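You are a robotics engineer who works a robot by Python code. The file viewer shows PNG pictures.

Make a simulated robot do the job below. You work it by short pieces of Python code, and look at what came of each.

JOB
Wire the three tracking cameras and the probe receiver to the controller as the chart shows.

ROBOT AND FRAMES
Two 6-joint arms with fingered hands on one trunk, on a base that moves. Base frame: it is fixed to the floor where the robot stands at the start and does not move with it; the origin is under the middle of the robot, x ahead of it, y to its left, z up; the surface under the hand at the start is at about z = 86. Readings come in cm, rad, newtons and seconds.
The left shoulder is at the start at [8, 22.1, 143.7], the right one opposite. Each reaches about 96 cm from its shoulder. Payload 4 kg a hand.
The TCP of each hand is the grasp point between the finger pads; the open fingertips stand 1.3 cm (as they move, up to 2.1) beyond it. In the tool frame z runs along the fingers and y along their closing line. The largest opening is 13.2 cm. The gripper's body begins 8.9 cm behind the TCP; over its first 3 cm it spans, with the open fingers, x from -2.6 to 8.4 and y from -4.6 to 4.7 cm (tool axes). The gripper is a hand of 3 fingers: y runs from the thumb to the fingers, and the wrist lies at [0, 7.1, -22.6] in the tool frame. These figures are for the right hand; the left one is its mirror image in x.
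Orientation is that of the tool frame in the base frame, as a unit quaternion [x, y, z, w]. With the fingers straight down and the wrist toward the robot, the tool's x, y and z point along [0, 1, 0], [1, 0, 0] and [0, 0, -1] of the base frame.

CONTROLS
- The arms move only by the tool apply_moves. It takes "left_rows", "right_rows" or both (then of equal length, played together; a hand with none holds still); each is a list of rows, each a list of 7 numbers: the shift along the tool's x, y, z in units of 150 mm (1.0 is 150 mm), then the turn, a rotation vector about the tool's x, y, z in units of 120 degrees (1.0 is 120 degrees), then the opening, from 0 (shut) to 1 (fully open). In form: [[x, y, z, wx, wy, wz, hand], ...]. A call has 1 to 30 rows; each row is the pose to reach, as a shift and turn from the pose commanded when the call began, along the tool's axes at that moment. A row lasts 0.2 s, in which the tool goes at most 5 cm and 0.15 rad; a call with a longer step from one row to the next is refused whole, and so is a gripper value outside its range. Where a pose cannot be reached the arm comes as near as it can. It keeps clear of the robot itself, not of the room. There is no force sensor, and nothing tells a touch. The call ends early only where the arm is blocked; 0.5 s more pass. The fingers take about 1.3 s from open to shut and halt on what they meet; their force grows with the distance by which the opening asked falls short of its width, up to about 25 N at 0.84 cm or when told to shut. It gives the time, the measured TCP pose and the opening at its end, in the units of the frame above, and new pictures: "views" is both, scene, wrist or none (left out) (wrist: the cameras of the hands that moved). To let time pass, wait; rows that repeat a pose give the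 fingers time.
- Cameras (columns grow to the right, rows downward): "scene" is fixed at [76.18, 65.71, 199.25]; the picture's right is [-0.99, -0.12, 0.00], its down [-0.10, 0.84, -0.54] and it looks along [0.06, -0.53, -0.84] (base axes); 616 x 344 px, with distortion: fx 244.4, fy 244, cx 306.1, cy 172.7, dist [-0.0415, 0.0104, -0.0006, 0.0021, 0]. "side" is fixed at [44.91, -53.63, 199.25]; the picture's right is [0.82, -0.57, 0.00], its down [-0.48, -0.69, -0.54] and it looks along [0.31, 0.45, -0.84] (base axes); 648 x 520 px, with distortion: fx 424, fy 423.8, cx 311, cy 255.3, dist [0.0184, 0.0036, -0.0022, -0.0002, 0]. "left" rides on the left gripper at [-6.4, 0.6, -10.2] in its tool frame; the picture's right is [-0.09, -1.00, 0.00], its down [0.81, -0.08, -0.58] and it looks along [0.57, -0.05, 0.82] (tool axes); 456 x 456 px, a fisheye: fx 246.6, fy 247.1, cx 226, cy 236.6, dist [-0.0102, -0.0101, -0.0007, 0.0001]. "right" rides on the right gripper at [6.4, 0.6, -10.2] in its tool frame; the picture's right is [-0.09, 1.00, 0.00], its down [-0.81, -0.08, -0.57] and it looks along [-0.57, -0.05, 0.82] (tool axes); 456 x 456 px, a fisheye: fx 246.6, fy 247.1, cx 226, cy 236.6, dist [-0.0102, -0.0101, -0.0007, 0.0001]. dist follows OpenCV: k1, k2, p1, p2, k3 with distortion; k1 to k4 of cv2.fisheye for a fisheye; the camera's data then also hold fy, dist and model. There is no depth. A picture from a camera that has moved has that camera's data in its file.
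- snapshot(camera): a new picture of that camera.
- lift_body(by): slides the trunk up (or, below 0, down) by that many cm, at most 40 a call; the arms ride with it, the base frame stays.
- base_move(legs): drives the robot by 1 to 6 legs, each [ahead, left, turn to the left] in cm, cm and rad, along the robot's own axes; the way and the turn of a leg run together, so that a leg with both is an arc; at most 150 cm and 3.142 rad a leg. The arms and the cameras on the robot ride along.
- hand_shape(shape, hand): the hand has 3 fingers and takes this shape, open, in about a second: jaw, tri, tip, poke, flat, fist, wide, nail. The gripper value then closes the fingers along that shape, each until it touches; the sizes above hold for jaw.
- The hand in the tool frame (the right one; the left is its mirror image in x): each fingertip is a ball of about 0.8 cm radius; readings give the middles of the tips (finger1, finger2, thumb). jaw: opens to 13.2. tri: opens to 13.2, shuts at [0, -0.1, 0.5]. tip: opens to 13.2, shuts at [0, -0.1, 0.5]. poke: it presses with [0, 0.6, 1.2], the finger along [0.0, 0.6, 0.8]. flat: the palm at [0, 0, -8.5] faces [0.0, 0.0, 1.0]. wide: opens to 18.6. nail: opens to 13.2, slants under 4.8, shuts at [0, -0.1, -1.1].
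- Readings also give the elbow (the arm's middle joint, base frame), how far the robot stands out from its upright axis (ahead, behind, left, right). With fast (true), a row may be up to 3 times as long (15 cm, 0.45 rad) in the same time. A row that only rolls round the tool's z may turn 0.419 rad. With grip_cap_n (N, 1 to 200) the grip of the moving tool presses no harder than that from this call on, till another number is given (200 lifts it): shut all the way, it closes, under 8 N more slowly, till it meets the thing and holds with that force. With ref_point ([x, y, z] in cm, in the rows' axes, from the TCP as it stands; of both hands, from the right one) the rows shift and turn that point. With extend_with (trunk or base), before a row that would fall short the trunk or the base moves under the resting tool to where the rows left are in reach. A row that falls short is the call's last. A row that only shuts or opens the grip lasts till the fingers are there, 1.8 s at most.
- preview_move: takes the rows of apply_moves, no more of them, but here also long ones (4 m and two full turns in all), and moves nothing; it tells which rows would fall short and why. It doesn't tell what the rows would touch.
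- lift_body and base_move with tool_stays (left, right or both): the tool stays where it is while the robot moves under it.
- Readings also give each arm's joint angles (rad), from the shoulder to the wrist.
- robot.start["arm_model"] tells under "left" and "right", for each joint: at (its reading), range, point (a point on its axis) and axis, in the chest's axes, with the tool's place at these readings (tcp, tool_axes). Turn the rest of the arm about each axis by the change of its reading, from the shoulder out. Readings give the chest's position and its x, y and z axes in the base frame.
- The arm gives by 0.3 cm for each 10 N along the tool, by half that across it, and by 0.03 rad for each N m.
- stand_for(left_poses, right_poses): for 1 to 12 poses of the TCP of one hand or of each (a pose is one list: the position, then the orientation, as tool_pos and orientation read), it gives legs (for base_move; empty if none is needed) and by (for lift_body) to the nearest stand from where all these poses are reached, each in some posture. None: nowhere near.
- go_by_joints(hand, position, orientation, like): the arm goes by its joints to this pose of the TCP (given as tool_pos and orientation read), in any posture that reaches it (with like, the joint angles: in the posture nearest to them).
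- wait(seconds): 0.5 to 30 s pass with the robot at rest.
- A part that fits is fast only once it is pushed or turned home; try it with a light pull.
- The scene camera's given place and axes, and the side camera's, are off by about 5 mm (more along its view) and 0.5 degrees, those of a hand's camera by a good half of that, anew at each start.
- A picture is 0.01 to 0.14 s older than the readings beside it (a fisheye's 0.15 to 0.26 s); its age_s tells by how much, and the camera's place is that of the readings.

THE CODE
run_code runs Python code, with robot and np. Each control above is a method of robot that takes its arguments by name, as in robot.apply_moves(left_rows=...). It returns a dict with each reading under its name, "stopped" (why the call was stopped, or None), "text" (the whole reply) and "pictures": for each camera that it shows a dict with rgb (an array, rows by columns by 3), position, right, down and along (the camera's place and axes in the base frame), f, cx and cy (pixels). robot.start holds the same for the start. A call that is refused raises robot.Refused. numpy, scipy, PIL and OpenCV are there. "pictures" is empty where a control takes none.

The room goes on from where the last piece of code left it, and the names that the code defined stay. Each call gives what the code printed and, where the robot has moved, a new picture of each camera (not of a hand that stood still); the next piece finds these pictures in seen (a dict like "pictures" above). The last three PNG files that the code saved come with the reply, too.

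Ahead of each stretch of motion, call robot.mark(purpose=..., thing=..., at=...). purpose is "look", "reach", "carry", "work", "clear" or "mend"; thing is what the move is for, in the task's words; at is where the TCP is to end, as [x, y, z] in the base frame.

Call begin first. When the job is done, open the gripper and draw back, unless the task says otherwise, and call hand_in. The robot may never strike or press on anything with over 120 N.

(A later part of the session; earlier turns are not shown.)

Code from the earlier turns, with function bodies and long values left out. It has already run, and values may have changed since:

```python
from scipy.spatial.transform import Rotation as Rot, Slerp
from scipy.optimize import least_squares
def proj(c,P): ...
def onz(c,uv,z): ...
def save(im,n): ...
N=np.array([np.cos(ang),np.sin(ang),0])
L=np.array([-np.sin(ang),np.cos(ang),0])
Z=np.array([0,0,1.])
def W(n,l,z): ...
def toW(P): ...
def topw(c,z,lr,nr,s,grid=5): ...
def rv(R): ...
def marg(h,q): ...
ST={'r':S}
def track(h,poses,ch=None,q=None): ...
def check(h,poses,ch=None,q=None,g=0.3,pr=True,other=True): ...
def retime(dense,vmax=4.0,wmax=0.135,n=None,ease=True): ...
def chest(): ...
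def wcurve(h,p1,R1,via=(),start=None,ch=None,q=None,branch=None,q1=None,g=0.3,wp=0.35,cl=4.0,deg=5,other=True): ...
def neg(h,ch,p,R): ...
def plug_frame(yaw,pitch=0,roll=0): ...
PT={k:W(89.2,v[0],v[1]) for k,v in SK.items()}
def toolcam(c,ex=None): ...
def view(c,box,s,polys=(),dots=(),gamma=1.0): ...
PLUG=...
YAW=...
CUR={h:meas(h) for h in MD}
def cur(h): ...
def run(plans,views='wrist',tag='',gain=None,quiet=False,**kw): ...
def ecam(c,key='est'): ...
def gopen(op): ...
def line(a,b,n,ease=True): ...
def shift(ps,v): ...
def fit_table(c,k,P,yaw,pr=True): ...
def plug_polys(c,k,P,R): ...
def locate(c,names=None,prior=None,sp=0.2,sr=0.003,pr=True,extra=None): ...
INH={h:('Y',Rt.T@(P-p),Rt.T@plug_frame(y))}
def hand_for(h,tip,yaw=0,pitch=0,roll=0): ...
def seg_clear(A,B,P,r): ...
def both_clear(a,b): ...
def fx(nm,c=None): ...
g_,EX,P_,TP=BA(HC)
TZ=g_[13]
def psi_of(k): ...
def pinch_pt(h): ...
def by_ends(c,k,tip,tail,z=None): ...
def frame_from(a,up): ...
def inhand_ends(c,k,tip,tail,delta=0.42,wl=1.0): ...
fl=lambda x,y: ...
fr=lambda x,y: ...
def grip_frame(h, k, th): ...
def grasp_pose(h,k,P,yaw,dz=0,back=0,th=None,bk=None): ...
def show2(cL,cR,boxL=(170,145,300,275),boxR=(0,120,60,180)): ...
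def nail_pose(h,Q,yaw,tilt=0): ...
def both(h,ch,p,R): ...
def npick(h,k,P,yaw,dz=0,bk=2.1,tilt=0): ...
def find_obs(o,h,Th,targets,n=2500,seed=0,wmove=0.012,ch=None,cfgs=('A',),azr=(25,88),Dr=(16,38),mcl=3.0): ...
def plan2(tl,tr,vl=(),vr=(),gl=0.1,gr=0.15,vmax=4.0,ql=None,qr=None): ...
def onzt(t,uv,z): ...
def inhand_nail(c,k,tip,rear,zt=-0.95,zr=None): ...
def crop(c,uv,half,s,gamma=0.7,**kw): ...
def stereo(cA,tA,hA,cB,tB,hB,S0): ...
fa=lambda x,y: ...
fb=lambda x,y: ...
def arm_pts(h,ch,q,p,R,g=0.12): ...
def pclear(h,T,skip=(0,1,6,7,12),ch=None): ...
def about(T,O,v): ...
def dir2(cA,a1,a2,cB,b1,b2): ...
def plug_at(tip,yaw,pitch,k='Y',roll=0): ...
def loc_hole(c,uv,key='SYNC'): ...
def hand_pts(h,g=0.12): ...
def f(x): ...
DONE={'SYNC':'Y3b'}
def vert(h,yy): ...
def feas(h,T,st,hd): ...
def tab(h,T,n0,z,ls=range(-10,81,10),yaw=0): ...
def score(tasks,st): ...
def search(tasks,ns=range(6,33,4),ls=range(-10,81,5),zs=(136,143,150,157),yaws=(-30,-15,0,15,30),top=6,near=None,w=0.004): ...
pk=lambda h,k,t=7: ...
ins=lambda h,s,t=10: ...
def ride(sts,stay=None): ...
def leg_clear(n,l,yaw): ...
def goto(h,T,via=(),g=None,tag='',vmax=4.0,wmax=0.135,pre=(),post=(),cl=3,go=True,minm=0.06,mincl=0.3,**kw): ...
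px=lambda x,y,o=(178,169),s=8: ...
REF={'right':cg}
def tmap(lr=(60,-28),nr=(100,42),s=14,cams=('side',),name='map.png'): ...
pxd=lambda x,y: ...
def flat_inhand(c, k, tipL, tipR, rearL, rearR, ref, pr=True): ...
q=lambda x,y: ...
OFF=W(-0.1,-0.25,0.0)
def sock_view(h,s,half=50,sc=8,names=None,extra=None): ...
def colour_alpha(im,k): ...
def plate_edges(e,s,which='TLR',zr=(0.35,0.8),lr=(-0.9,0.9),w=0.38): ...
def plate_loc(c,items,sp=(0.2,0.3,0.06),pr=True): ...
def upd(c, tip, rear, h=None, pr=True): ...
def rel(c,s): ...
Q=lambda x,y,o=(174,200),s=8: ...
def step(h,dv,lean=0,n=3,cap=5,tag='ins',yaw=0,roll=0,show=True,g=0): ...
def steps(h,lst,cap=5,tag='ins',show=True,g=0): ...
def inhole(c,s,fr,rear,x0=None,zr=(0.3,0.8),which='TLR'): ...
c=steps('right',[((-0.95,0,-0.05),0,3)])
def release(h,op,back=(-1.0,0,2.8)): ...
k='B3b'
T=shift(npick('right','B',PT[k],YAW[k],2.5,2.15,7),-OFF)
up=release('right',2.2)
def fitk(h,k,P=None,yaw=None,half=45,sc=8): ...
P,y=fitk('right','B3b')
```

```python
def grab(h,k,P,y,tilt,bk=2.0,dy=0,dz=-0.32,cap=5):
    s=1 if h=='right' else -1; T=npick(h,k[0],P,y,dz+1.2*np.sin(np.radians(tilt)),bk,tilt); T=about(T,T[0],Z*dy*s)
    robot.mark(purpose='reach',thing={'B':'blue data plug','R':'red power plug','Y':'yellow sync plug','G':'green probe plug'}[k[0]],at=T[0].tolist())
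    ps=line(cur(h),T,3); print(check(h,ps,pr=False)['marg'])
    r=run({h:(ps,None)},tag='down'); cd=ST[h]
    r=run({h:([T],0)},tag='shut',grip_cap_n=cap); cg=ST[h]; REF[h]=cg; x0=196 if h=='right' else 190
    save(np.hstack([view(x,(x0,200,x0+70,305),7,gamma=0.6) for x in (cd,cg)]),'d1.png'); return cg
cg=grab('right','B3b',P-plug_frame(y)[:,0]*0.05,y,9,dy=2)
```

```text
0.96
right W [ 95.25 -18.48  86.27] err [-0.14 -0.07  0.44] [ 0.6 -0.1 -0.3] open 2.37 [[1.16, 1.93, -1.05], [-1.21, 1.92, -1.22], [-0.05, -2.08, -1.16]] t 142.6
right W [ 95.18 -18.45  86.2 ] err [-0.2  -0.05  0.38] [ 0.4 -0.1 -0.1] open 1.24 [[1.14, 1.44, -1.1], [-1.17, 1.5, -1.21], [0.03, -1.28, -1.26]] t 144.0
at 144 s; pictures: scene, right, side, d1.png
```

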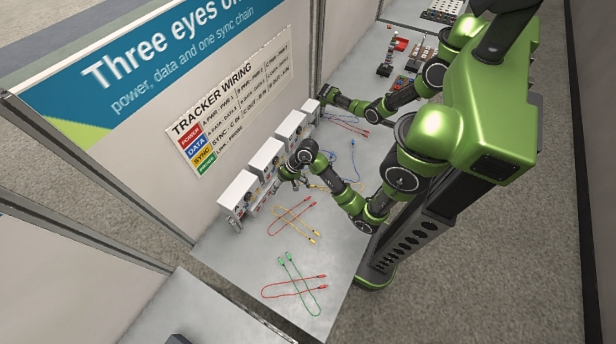

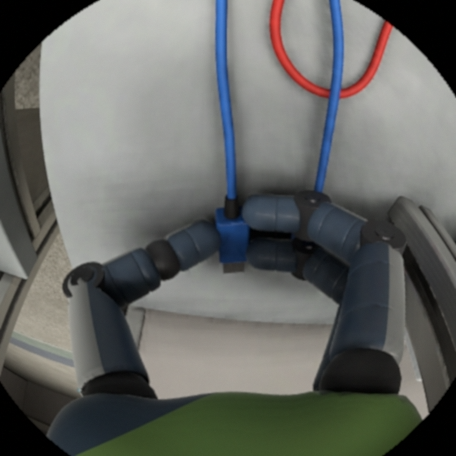

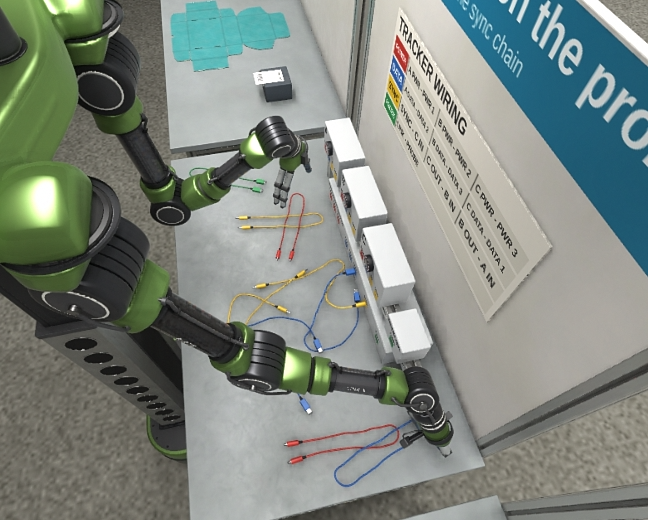

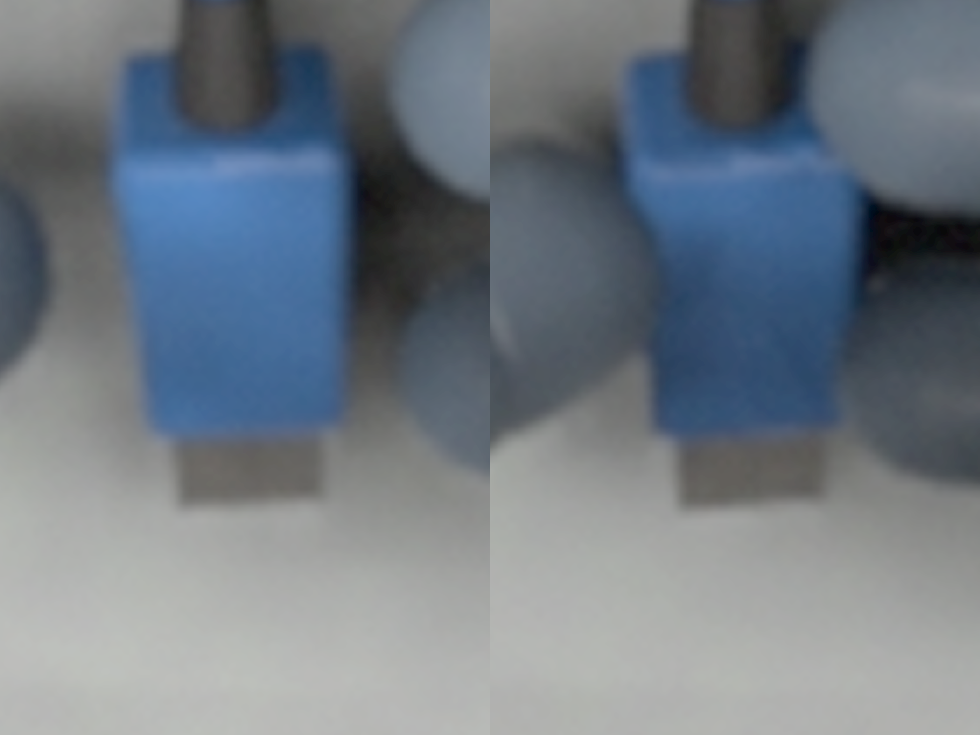

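```python
T0=cur('right'); side=-T0[1][:,1]
T1=shift(T0,Z*0.5); T2=shift(T1,side*2.0)
robot.mark(purpose='mend',thing='blue data plug, away from its partner',at=T2[0].tolist())
r=run({'right':([T1]+line(T1,T2,3),0)},tag='aside',grip_cap_n=5)
c=ST['right']; save(np.hstack([view(x,(196,200,266,305),7,gamma=0.6) for x in (cg,c)]),'d1.png')
```

```text
right W [ 95.82 -20.55  86.22] err [-0.22 -0.25 -0.11] [-0.1  0.1 -0.3] open 1.1 [[1.17, 1.34, -1.1], [-1.19, 1.39, -1.07], [0.03, -1.28, -1.26]] t 145.4
at 145 s; pictures: scene, right, side, d1.png
```

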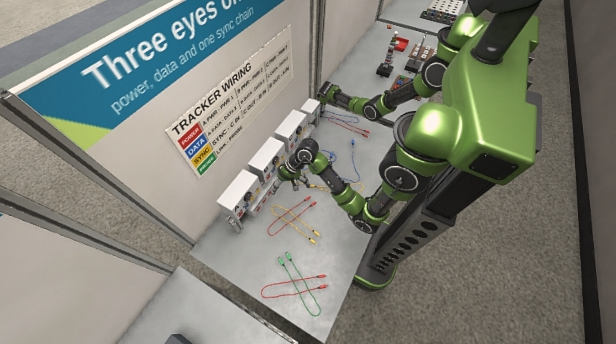

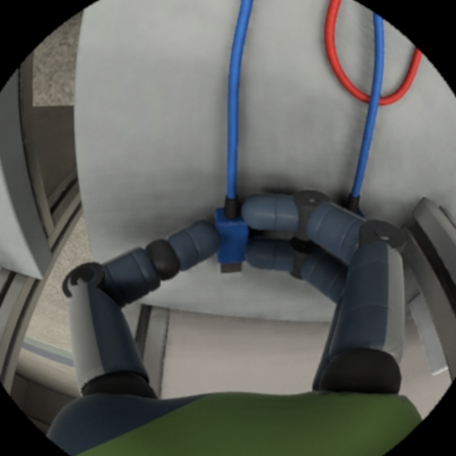

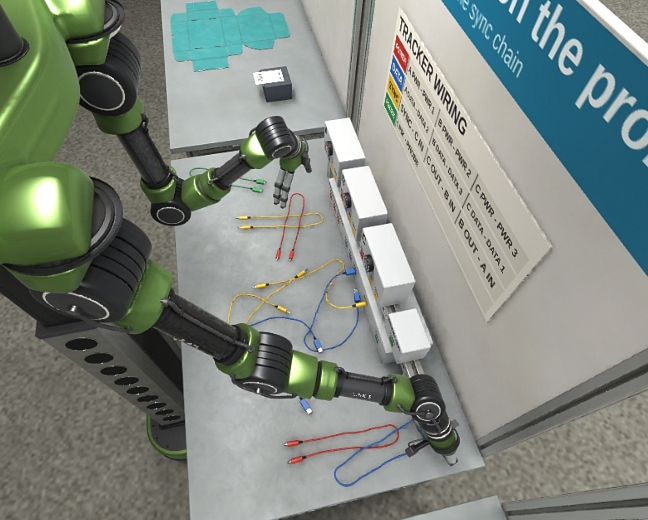

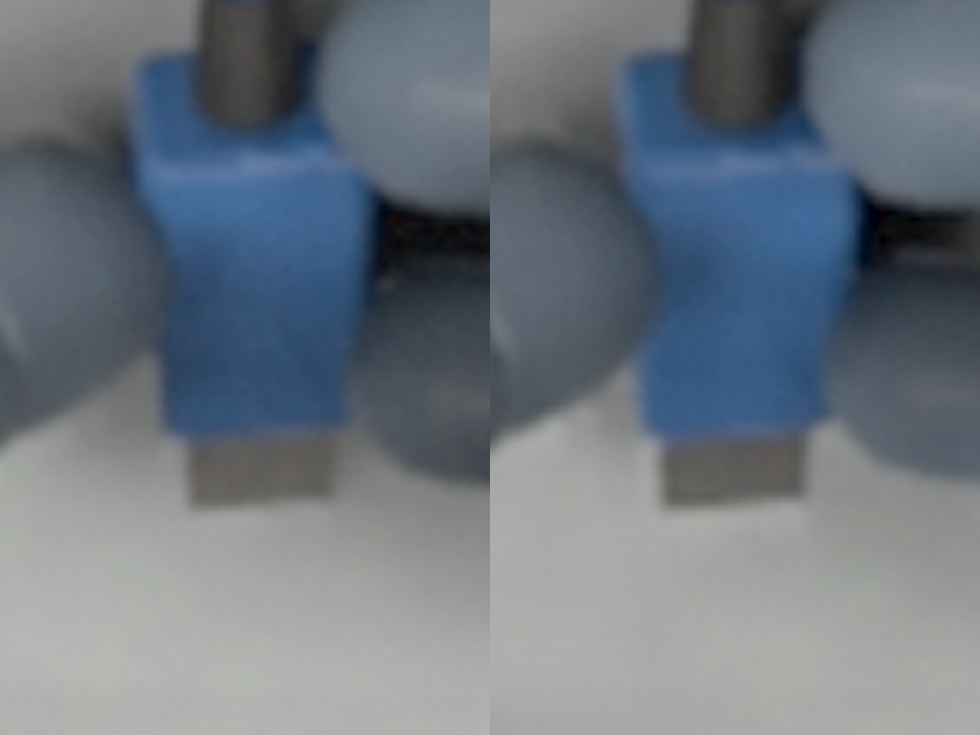

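```python
q7_=lambda x,y,x0=196:np.array([x0+(x%490)/7,200+y/7])
e=ecam(c,'meas'); tip=onz(e,q7_(735,502),TZ+0.95); rr=onz(e,q7_(745,160),TZ+1.07); v=toW(tip-rr); y=np.degrees(np.arctan2(v[1],v[0])); print(np.linalg.norm(v[:2]),y)
P=tip-plug_frame(y)[:,0]*(1.08+1.35); T=npick('right','B',P,y,-0.13,2.0,9); T=about(T,T[0],Z*3); dlt=T[0]-c['meas'][0]; print(toW(dlt).round(2),np.degrees(toW(rv(T[1]@cur('right')[1].T))).round(1))
T0=cur('right'); T=(T0[0]+dlt+W(0,0,-0.1),T[1])
robot.mark(purpose='mend',thing='blue data plug',at=T[0].tolist())
r=run({'right':([T0]+line(T0,T,2,False),gopen(2.1))},tag='down'); cd=ST['right']
r=run({'right':([T],0)},tag='shut',grip_cap_n=5); cg=ST['right']; REF['right']=cg
save(np.hstack([view(x,(196,200,266,305),7,gamma=0.6) for x in (cd,cg)]),'d1.png')
```

```text
3.6246240956995766 13.477021130268492
[-0.15  0.11 -0.39] [ 0.  -0.  -2.9]
right W [ 95.76 -20.37  85.87] err [-0.14 -0.19  0.04] [-0.   0.3 -0.2] open 2.23 [[1.13, 1.82, -1.09], [-1.22, 1.87, -1.05], [-0.06, -2.0, -1.28]] t 147.3
right W [ 95.75 -20.39  85.91] err [-0.15 -0.21  0.08] [-0.1  0.3 -0.2] open 1.02 [[1.17, 1.31, -1.09], [-1.18, 1.4, -1.02], [-0.01, -1.51, -1.22]] t 148.1
at 148 s; pictures: scene, right, side, d1.png
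```

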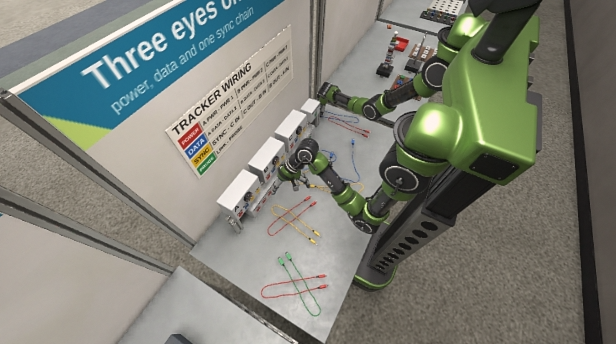

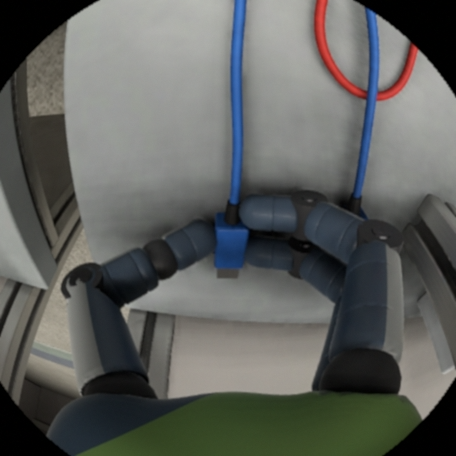

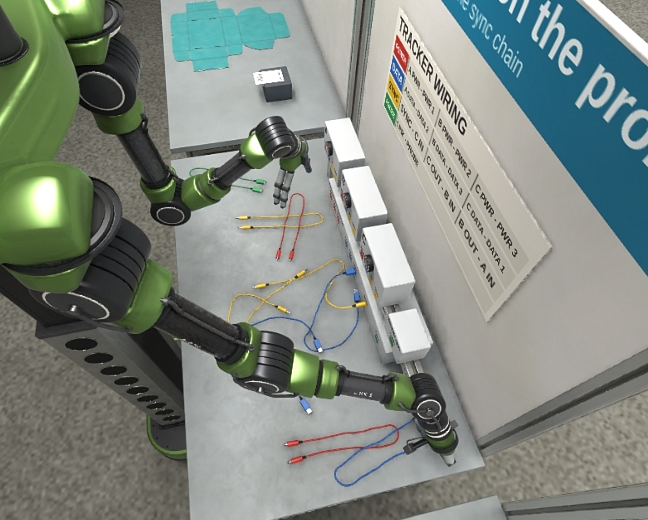

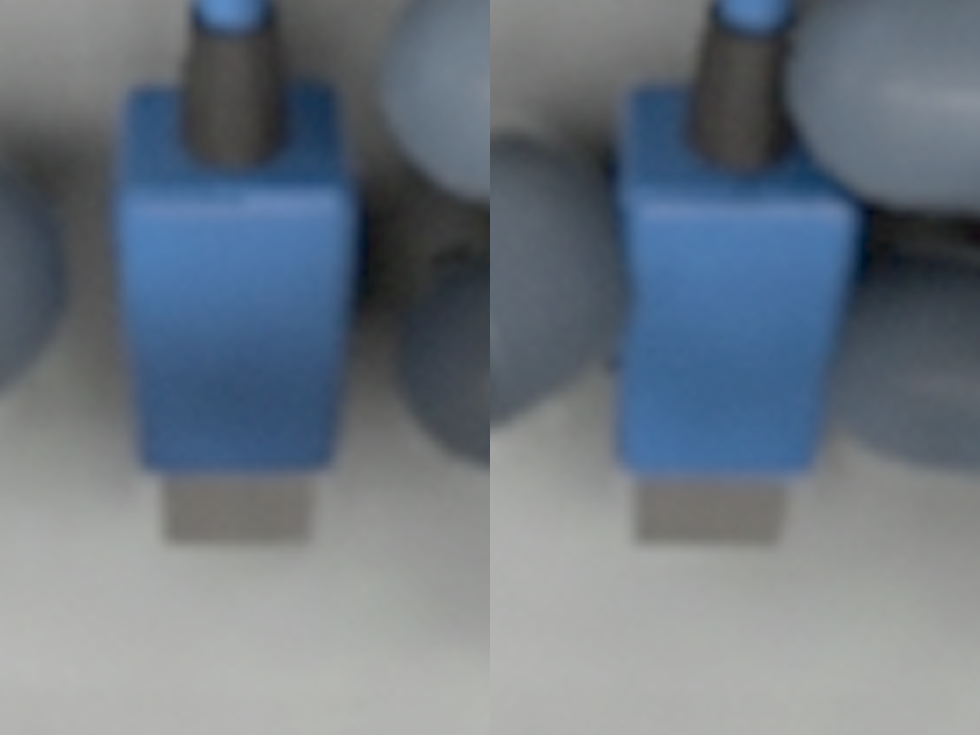

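```python
def sink(h,dz=0.12):
    k,Pt,Rp=INH[h]; v=Pt-EX[h][0]; INH[h]=(k,Pt+v/v[2]*dz,Rp)
INH['right']=flat_inhand(cg,'B',q7_(633,543),q7_(781,543),q7_(622,197),q7_(860,201),cg); sink('right')
S=PT['D2']; Tp=hand_for('right',S-0.9*N-OFF,0,0.5,0); print(pclear('right',hand_for('right',S)),pclear('right',hand_for('right',S+1.08*N,0,0.5)))
T0=cur('right'); pre=[shift(T0,Z*0.8*i) for i in (1,2,3)]
from scipy.interpolate import CubicSpline
def spline(keys,m=120):
    p=np.array([k[0] for k in keys]); s=np.r_[0,np.cumsum(np.linalg.norm(np.diff(p,axis=0),axis=1)**0.7+1e-3)]; us=np.linspace(0,s[-1],m)
    from scipy.spatial.transform import RotationSpline
    return list(zip(CubicSpline(s,p,bc_type='natural')(us),RotationSpline(s,Rot.from_matrix(np.array([k[1] for k in keys])))(us).as_matrix()))
K=lambda h,n,l,z,y,t=9:nail_pose(h,W(n,l,z),y,t)
keys=[pre[-1],K('right',88,-20,98,18),K('right',72,-14,106,25),K('right',60,6,105,50),K('right',58,24,100,55),K('right',70,31,96,35),shift(Tp,W(-3.5,0,1.0)),Tp]
ps=pre+retime(spline(keys),3.2,0.11); d=check('right',ps,g=0.1)
Qs=track('right',ps); print([round(marg('right',q),2) for q in Qs])
```

```text
len 3.69 tipw 1.15 w 1.48 skew -2.4 -1.4 tip in tool [-2.98 -0.37 -0.33] dir [-0.977 -0.149  0.15 ]
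(0.4, 1, 24, np.float64(0.27)) (-0.6, 1, 24, np.float64(0.3))
right {'n': 39, 'marg': np.float64(-0.04), 'at': 19, 'jstep': np.float64(0.21), 'clear': (0.5, 8, 0), 'cat': 0, 'other': np.float64(-2.6), 'qend': [-0.74, 0.5, 0.97, -0.66, -1.75, -0.95]}
[np.float64(0.93), np.float64(0.97), np.float64(1.0), np.float64(0.97), np.float64(0.92), np.float64(0.84), np.float64(0.77), np.float64(0.71), np.float64(0.66), np.float64(0.61), np.float64(0.55), np.float64(0.44), np.float64(0.34), np.float64(0.25), np.float64(0.16), np.float64(0.1), np.float64(0.04), np.float64(0.0), np.float64(-0.02), np.float64(-0.04), np.float64(-0.03), np.float64(-0.02), np.float64(0.01), np.float64(0.05), np.float64(0.1), np.float64(0.17), np.float64(0.18), np.float64(0.17), np.float64(0.16), np.float64(0.16), np.float64(0.16), np.float64(0.15), np.float64(0.14), np.float64(0.12), np.float64(0.12), np.float64(0.13), np.float64(0.17), np.float64(0.23), np.float64(0.25)]
at 148 s; pictures: none, as the robot has not moved
```

```python
keys=[pre[-1],K('right',88,-20,98,18),K('right',75,-13,104,22),K('right',64,6,101,38),K('right',61,25,98,42),K('right',71,32,95,28),shift(Tp,W(-3.5,0,1.0)),Tp]
b=pre+retime(spline(keys),3.2,0.11)
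PT['Gb'][2]=TZ+0.45
TL=shift(npick('left','G',PT['Gb'],YAW['Gb'],2.5,2.0,9),-OFF)
a=retime(wcurve('left',*TL,via=[W(72,66,104)],q1=neg('left',chest(),*TL),g=0.5,other=False),3.2); gl=np.r_[np.linspace(1,gopen(2.4),len(a)+1)[1:],[gopen(2.4)]*(len(b)-len(a))]; a=a+[a[-1]]*(len(b)-len(a))
d1=check('left',a,other=False); d2=check('right',b,g=0.1,other=False); bc=both_clear(a,b); print(bc,len(b))
```

```text
left {'n': 36, 'marg': np.float64(0.18), 'at': 2, 'jstep': np.float64(0.14), 'clear': (2.4, 8, 6), 'cat': 12, 'other': None, 'qend': [0.78, -0.32, 1.94, -0.09, -0.91, -2.77]}
right {'n': 36, 'marg': np.float64(0.09), 'at': 26, 'jstep': np.float64(0.16), 'clear': (0.5, 8, 0), 'cat': 0, 'other': None, 'qend': [-0.74, 0.5, 0.97, -0.66, -1.75, -0.95]}
10.7 36
at 148 s; pictures: none, as the robot has not moved
```

```python
robot.mark(purpose='carry',thing='blue data plug to DATA 2',at=Tp[0].tolist())
r=run({'left':(a,gl),'right':(b,0)},tag='preD2',grip_cap_n=5)
def presock(h,s,which='TLR',zr=(0.0,0.8),more={}):
    c=ST[h]; e=plate_loc(c,{s:dict(which=which,zr=zr),**more}); k,Pt,Rp=INH[h]; d=PLUG[k]; S=PT[s]; x0=196 if h=='right' else 190; rel(c,s)
    pl=np.array([S+L*a*1.2+Z*b for a,b in((-1,-1),(-1,1),(1,1),(1,-1))])
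    save(np.hstack([view(c,(x0,200,x0+70,315),7,gamma=0.6),view(c,(x0,200,x0+70,315),7,gamma=0.6,polys=plug_polys(toolcam(c),k,Pt,Rp)+[(proj(e,pl),(255,255,0))],dots=[(proj(e,S),(255,0,0))])]),'d1.png'); return c
c=presock('right','D2')
```

```text
left W [64.74 70.23 88.42] err [-0.17 -0.08 -0.03] [0.1 0.  0.2] open 2.47 [[-1.2, 2.02, -1.11], [1.23, 2.08, -1.03], [-0.01, -2.22, -1.17]] t 157.3
right W [85.58 33.45 88.96] err [ 0.15 -0.1  -0.2 ] [-0.1  0.2 -0.3] open 1.12 [[1.17, 1.3, -1.12], [-1.17, 1.3, -1.14], [0.0, -1.39, -1.36]] t 157.3
loc-cmd [ 0.02  0.01 -0.06] loc-meas [-0.05  0.06  0.04] res {'T': 0.0, 'L': 0.01, 'R': 0.01}
tip-socket [-0.7   0.2  -0.16] yaw -0.2 pitch 0.4 roll -0.1 lean 9.0
at 157 s; pictures: scene, right, left, side, d1.png
```

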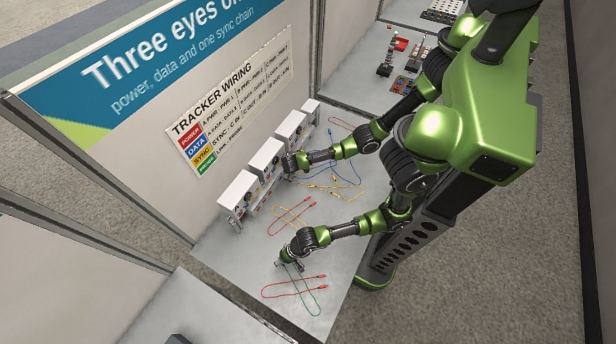

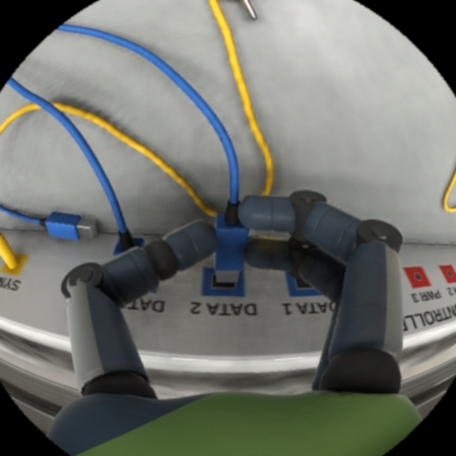

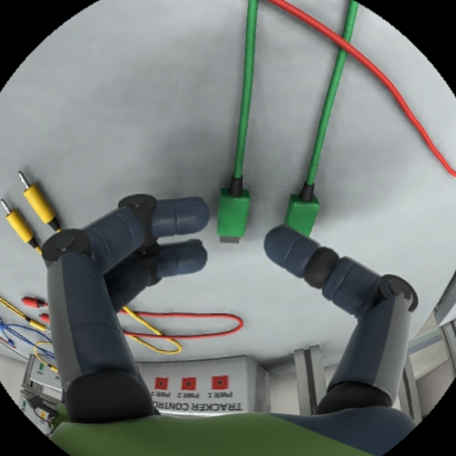

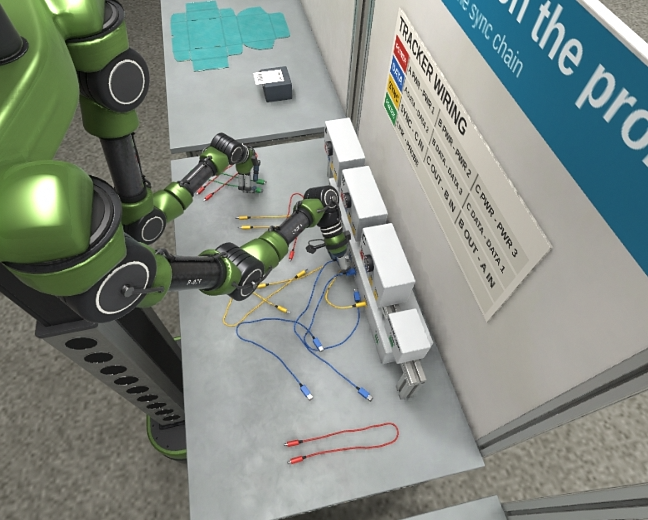

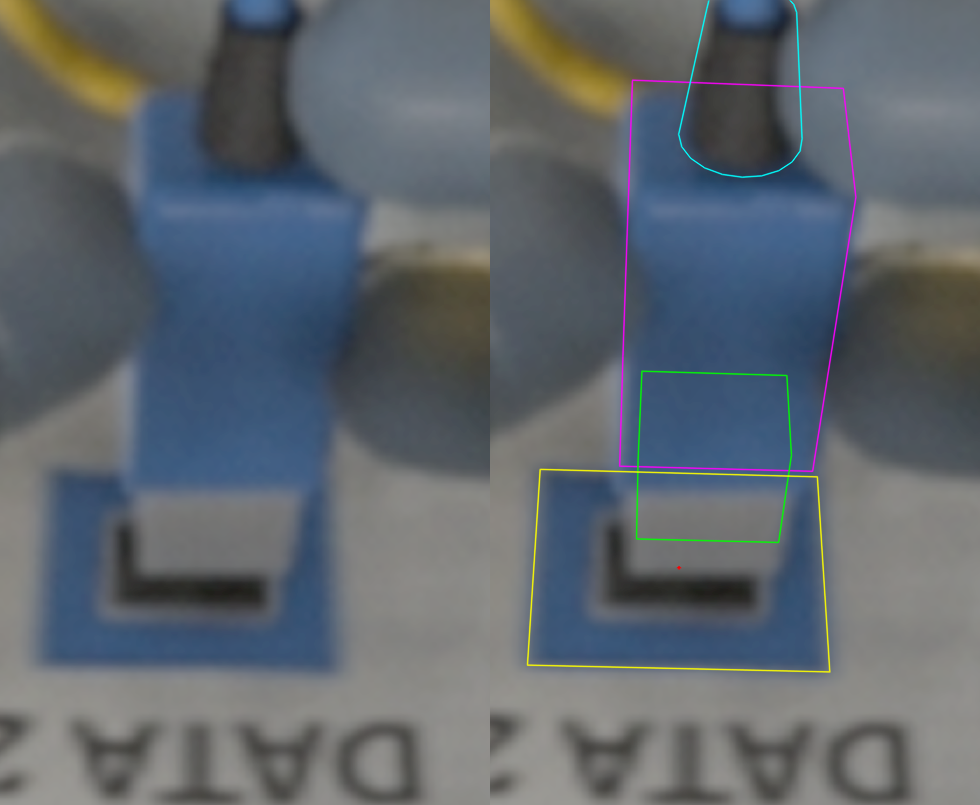

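```python
_=flat_inhand(cd,'B',q7_(163,544),q7_(314,542),q7_(118,196),q7_(356,193),cd)
def upd4(c,tl,tr,rear,pr=True):
    h=c['name']; upd(c,(tl+tr)/2,rear); k,Pt,Rp=INH[h]; d=PLUG[k]; t=toolcam(c); sg=1 if h=='right' else 1
    def sl(ro):
        R=Rp@Rot.from_euler('X',ro,degrees=True).as_matrix(); u=proj(t,np.array([[d['Lb']/2+d['pin'],s*d['pw']/2,d['pt']/2] for s in(-1,1)])@R.T+Pt); v=u[1]-u[0]; return np.arctan(v[1]/v[0])
    v=tr-tl; o=least_squares(lambda x:sl(x[0])-np.arctan(v[1]/v[0]),[0.]).x[0]; print('roll by edge %.1f'%o); return o
ro=upd4(c,q7_(137,576),q7_(290,573),q7_(250,198)); o=rel(c,'D2')
```

```text
len 3.71 tipw 1.17 w 1.46 skew 0.5 0.3 tip in tool [-2.95 -0.2  -0.37] dir [-0.985 -0.08   0.151]
in hand: fwd 0.16 left -0.01 yaw -0.3 pitch 4.6
roll by edge -3.5
tip-socket [-0.55  0.17  0.09] yaw -0.5 pitch 4.9 roll -0.1 lean 9.0
at 157 s; pictures: none, as the robot has not moved
```

```python
def enter(h,s,o,depth=0.3,lean=0,roll=0,yaw=0,n=3,cap=5,extra=(0,0,0)):
    T0=cur(h); k,Pt,Rp=INH[h]; d=PLUG[k]; tip=T0[0]+T0[1]@(Pt+Rp[:,0]*(d['Lb']/2+d['pin'])); Tr=about(T0,tip,W(roll,-lean,yaw))
    gap=-o[0]; Ta=shift(Tr,W(max(gap-0.25,0),-o[1],-o[2])+W(*extra)); Tb=shift(Tr,W(gap+depth,-o[1],-o[2])+W(*extra))
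    robot.mark(purpose='work',thing={'B':'blue data plug','R':'red power plug','Y':'yellow sync plug','G':'green probe plug'}[k]+' into '+NAME[s],at=Tb[0].tolist())
    ps=line(T0,Ta,n-1,False)+line(Ta,Tb,2,False); print('clear',pclear(h,Tb)); c0=ST[h]; r=run({h:(ps,0)},tag='ins',grip_cap_n=cap); c=ST[h]; x0=196 if h=='right' else 190
    save(np.hstack([view(x,(x0,200,x0+70,305),7,gamma=0.6) for x in (c0,c)]),'d1.png'); return c
NAME={**{'P%d'%i:'PWR %d'%i for i in(1,2,3)},**{'D%d'%i:'DATA %d'%i for i in(1,2,3)},'SYNC':'SYNC','PROBE':'PROBE','LINK':'LINK',**{a+b:a+' '+b for a in 'ABC' for b in('PWR','DATA','IN','OUT')}}
c=enter('right','D2',o+[-0.04,0,0.03],0.35,lean=-1,roll=3)
```

```text
clear (0.1, 1, 24, np.float64(0.3))
right W [86.19 33.31 88.99] err [-0.24 -0.07 -0.01] [-0.  -0.  -0.2] open 1.1 [[1.17, 1.3, -1.12], [-1.17, 1.3, -1.14], [0.0, -1.39, -1.36]] t 158.5
at 159 s; pictures: scene, right, side, d1.png
```

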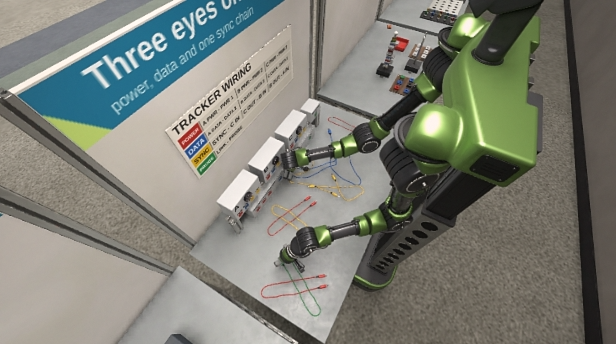

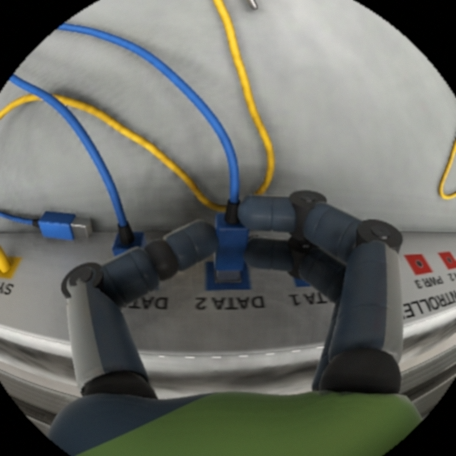

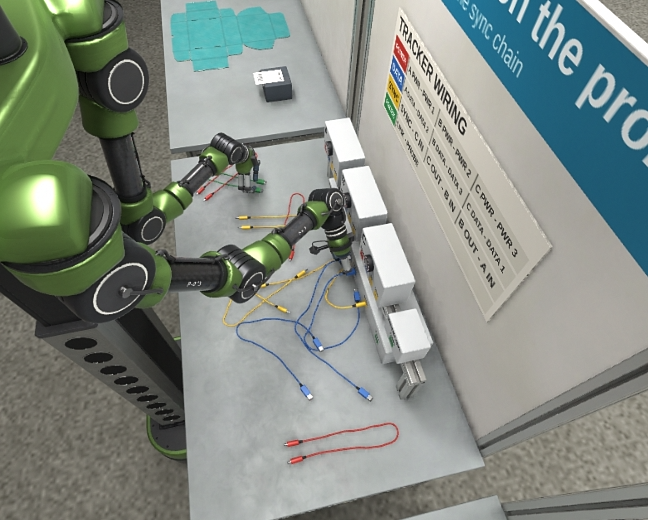

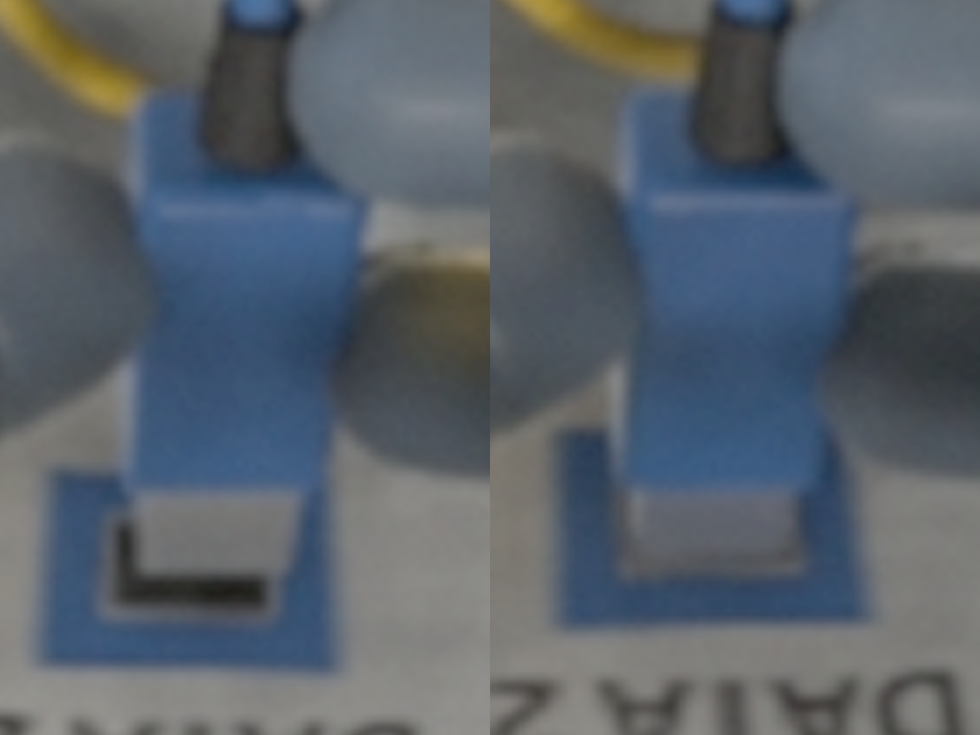

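```python
x=inhole(c,'D2',(720,488),(741,197))
c=steps('right',[((0.15,0,0.22),0.5,2),((1.1,0,0.12),2.3,4)])
```

```text
loc-cmd [-0.2  -0.02 -0.01] loc-meas [ 0.04  0.05 -0.  ] res {'T': 0.0, 'L': 0.0, 'R': 0.01}
gap 0.98 yaw 0.0 pitch 2.9 res [-0.2 -0.   0.1  0. ] mid in tool [-0.79 -0.04 -0.65] was [-0.85 -0.05 -0.61]
clear (-0.6, 1, 24, np.float64(0.32))
right W [87.2  33.43 89.22] err [-0.51  0.05 -0.13] [-0.3  0.3  0. ] open 1.08 [[1.25, 1.29, -1.18], [-1.11, 1.33, -0.96], [-0.01, -1.33, -1.25]] t 160.3
at 160 s; pictures: scene, right, side, d1.png
```

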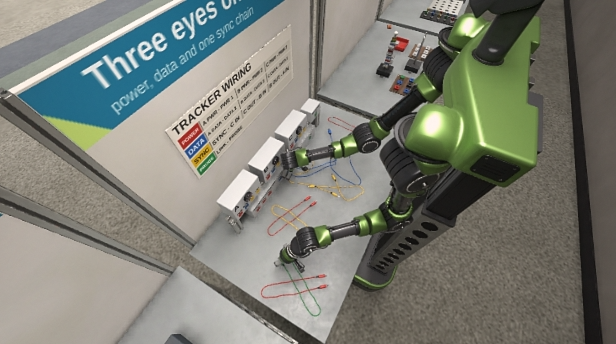

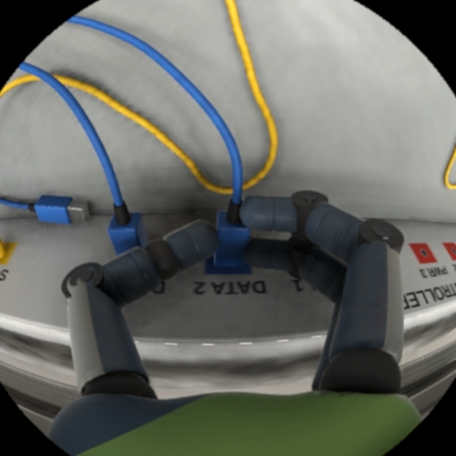

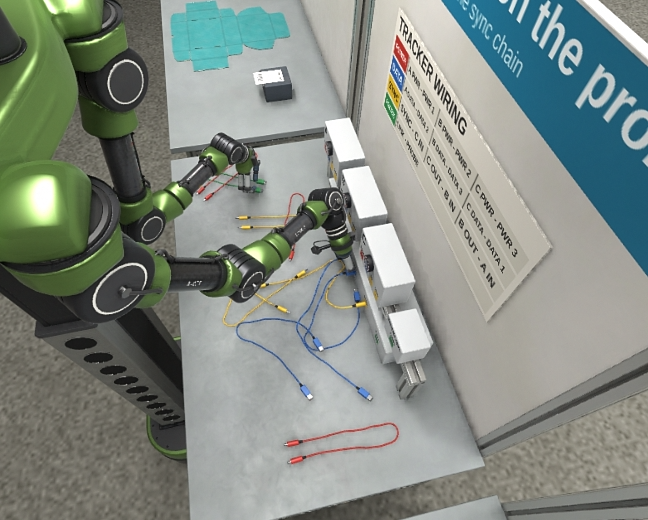

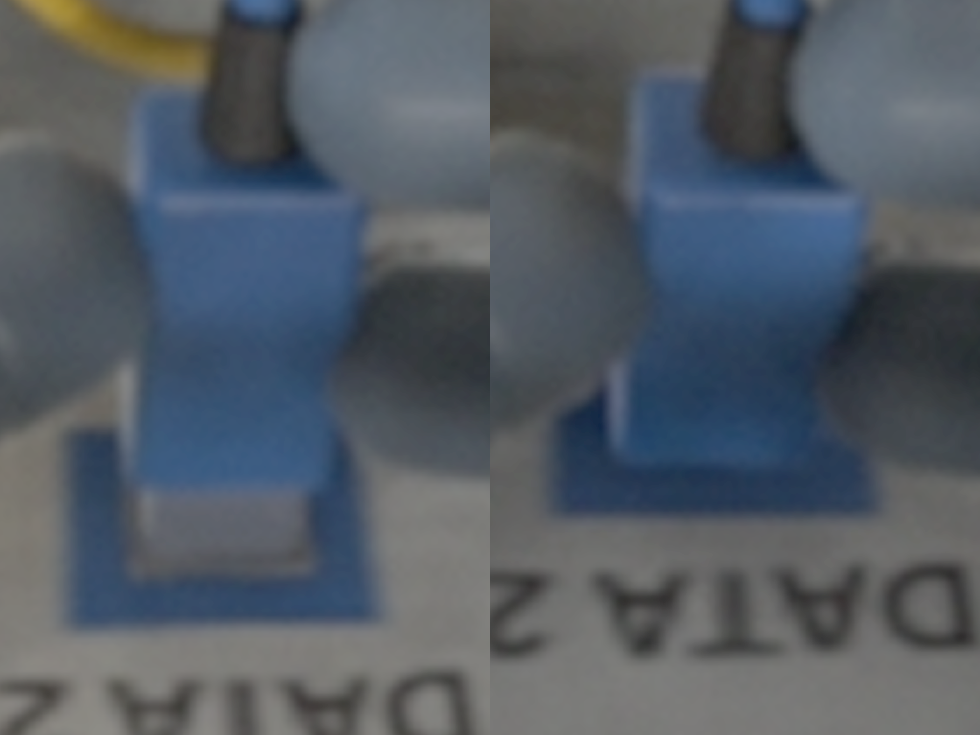

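```python
robot.mark(purpose='work',thing='press home and light pull, DATA 2',at=(cur('right')[0]-0.8*N).tolist())
c=steps('right',[((0.28,0,0.03),0.5,1),((0,0,0),0,2),((-1.1,0,-0.1),0,3)])
```

```text
clear (0.3, 1, 24, np.float64(0.32))
right W [87.09 33.31 89.24] err [ 0.19 -0.07 -0.04] [ 0.4 -0.1 -0.2] open 1.06 [[1.25, 1.29, -1.18], [-1.11, 1.33, -0.96], [-0.04, -1.44, -1.22]] t 161.9
at 162 s; pictures: scene, side, d1.png
```

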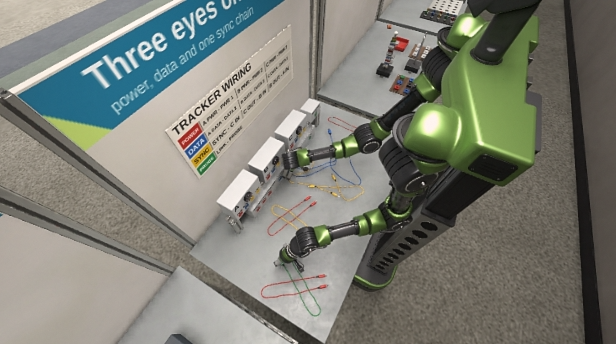

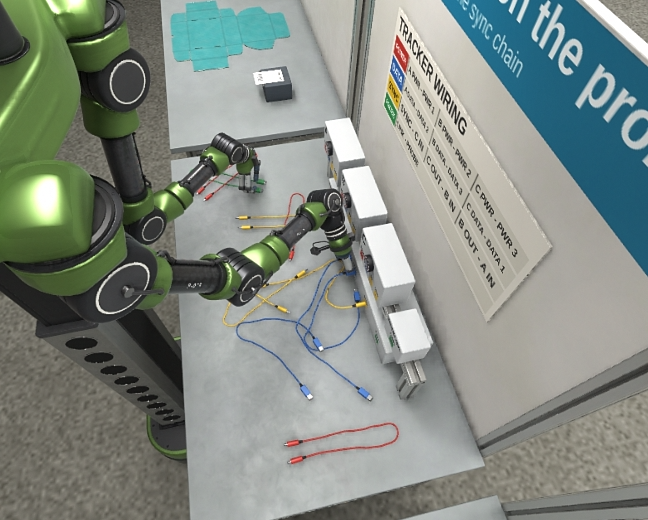

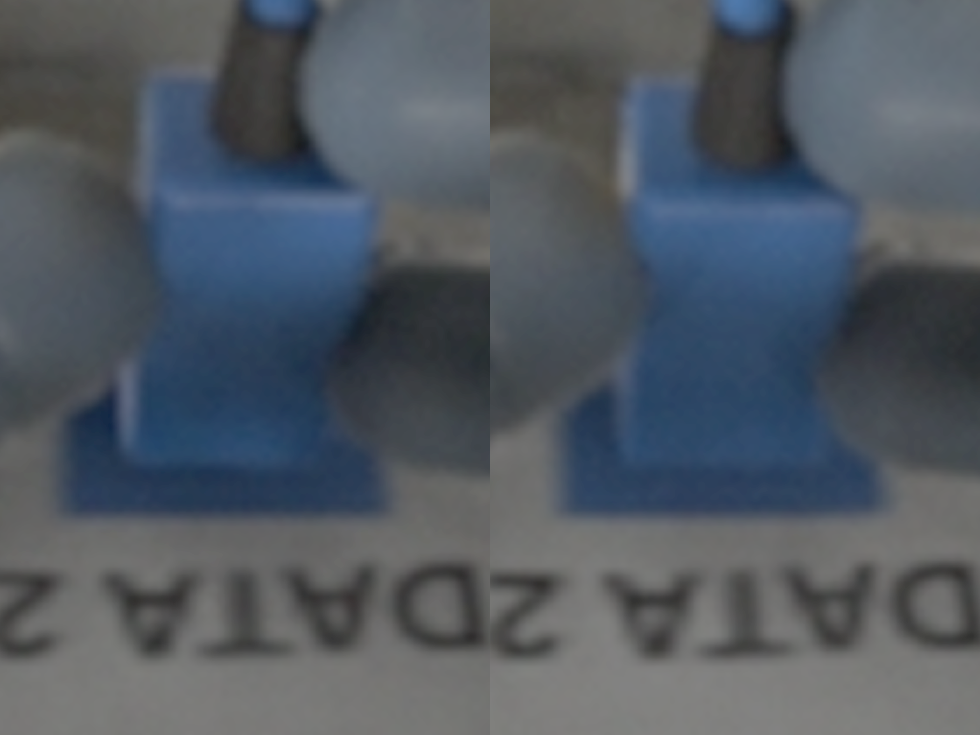

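```python
DONE['D2']='B3b'
up=release('right',2.2)
T=K('right',78,24,98,0,10)
robot.mark(purpose='clear',thing='blue plug in DATA 2',at=T[0].tolist())
r=goto('right',T,via=[W(82,32,97)],pre=up,tag='clear')
c=ST['right']; locate(c,['P1','P2','P3','D1','PROBE','LINK','COUT','CIN','CDATA','CPWR','BOUT'])
tmap((62,-28),(100,42),14)
e=ecam(c,'loc'); save(topw(e,89.86+0.55,(40,12),(91,80),50,grid=1),'d1.png')
```

```text
right W [86.84 33.22 89.25] err [-0.06 -0.16 -0.03] [ 0.2 -0.  -0.2] open 2.32 [[1.2, 1.86, -1.06], [-1.19, 1.92, -1.1], [0.0, -2.02, -1.19]] t 163.1
right {'n': 10, 'marg': np.float64(-0.09), 'at': 9, 'jstep': np.float64(0.22), 'clear': (0.7, 1, 24), 'cat': 0, 'other': np.float64(18.8), 'qend': [-0.68, 0.17, 1.68, -0.74, -2.1, -1.12]}
NOT RUN [[86.0, 33.0, 90.0], [85.0, 33.0, 92.0], [82.0, 30.0, 96.0], [80.0, 26.0, 96.0], [79.0, 24.0, 97.0]]
locate: shift [ 0.22 -0.14 -0.  ] sd [0.11 0.16 0.09] rot [ 0.19 -0.06 -0.16] {'P3': 0.0}
at 163 s; pictures: scene, right, side, map.png, d1.png
```

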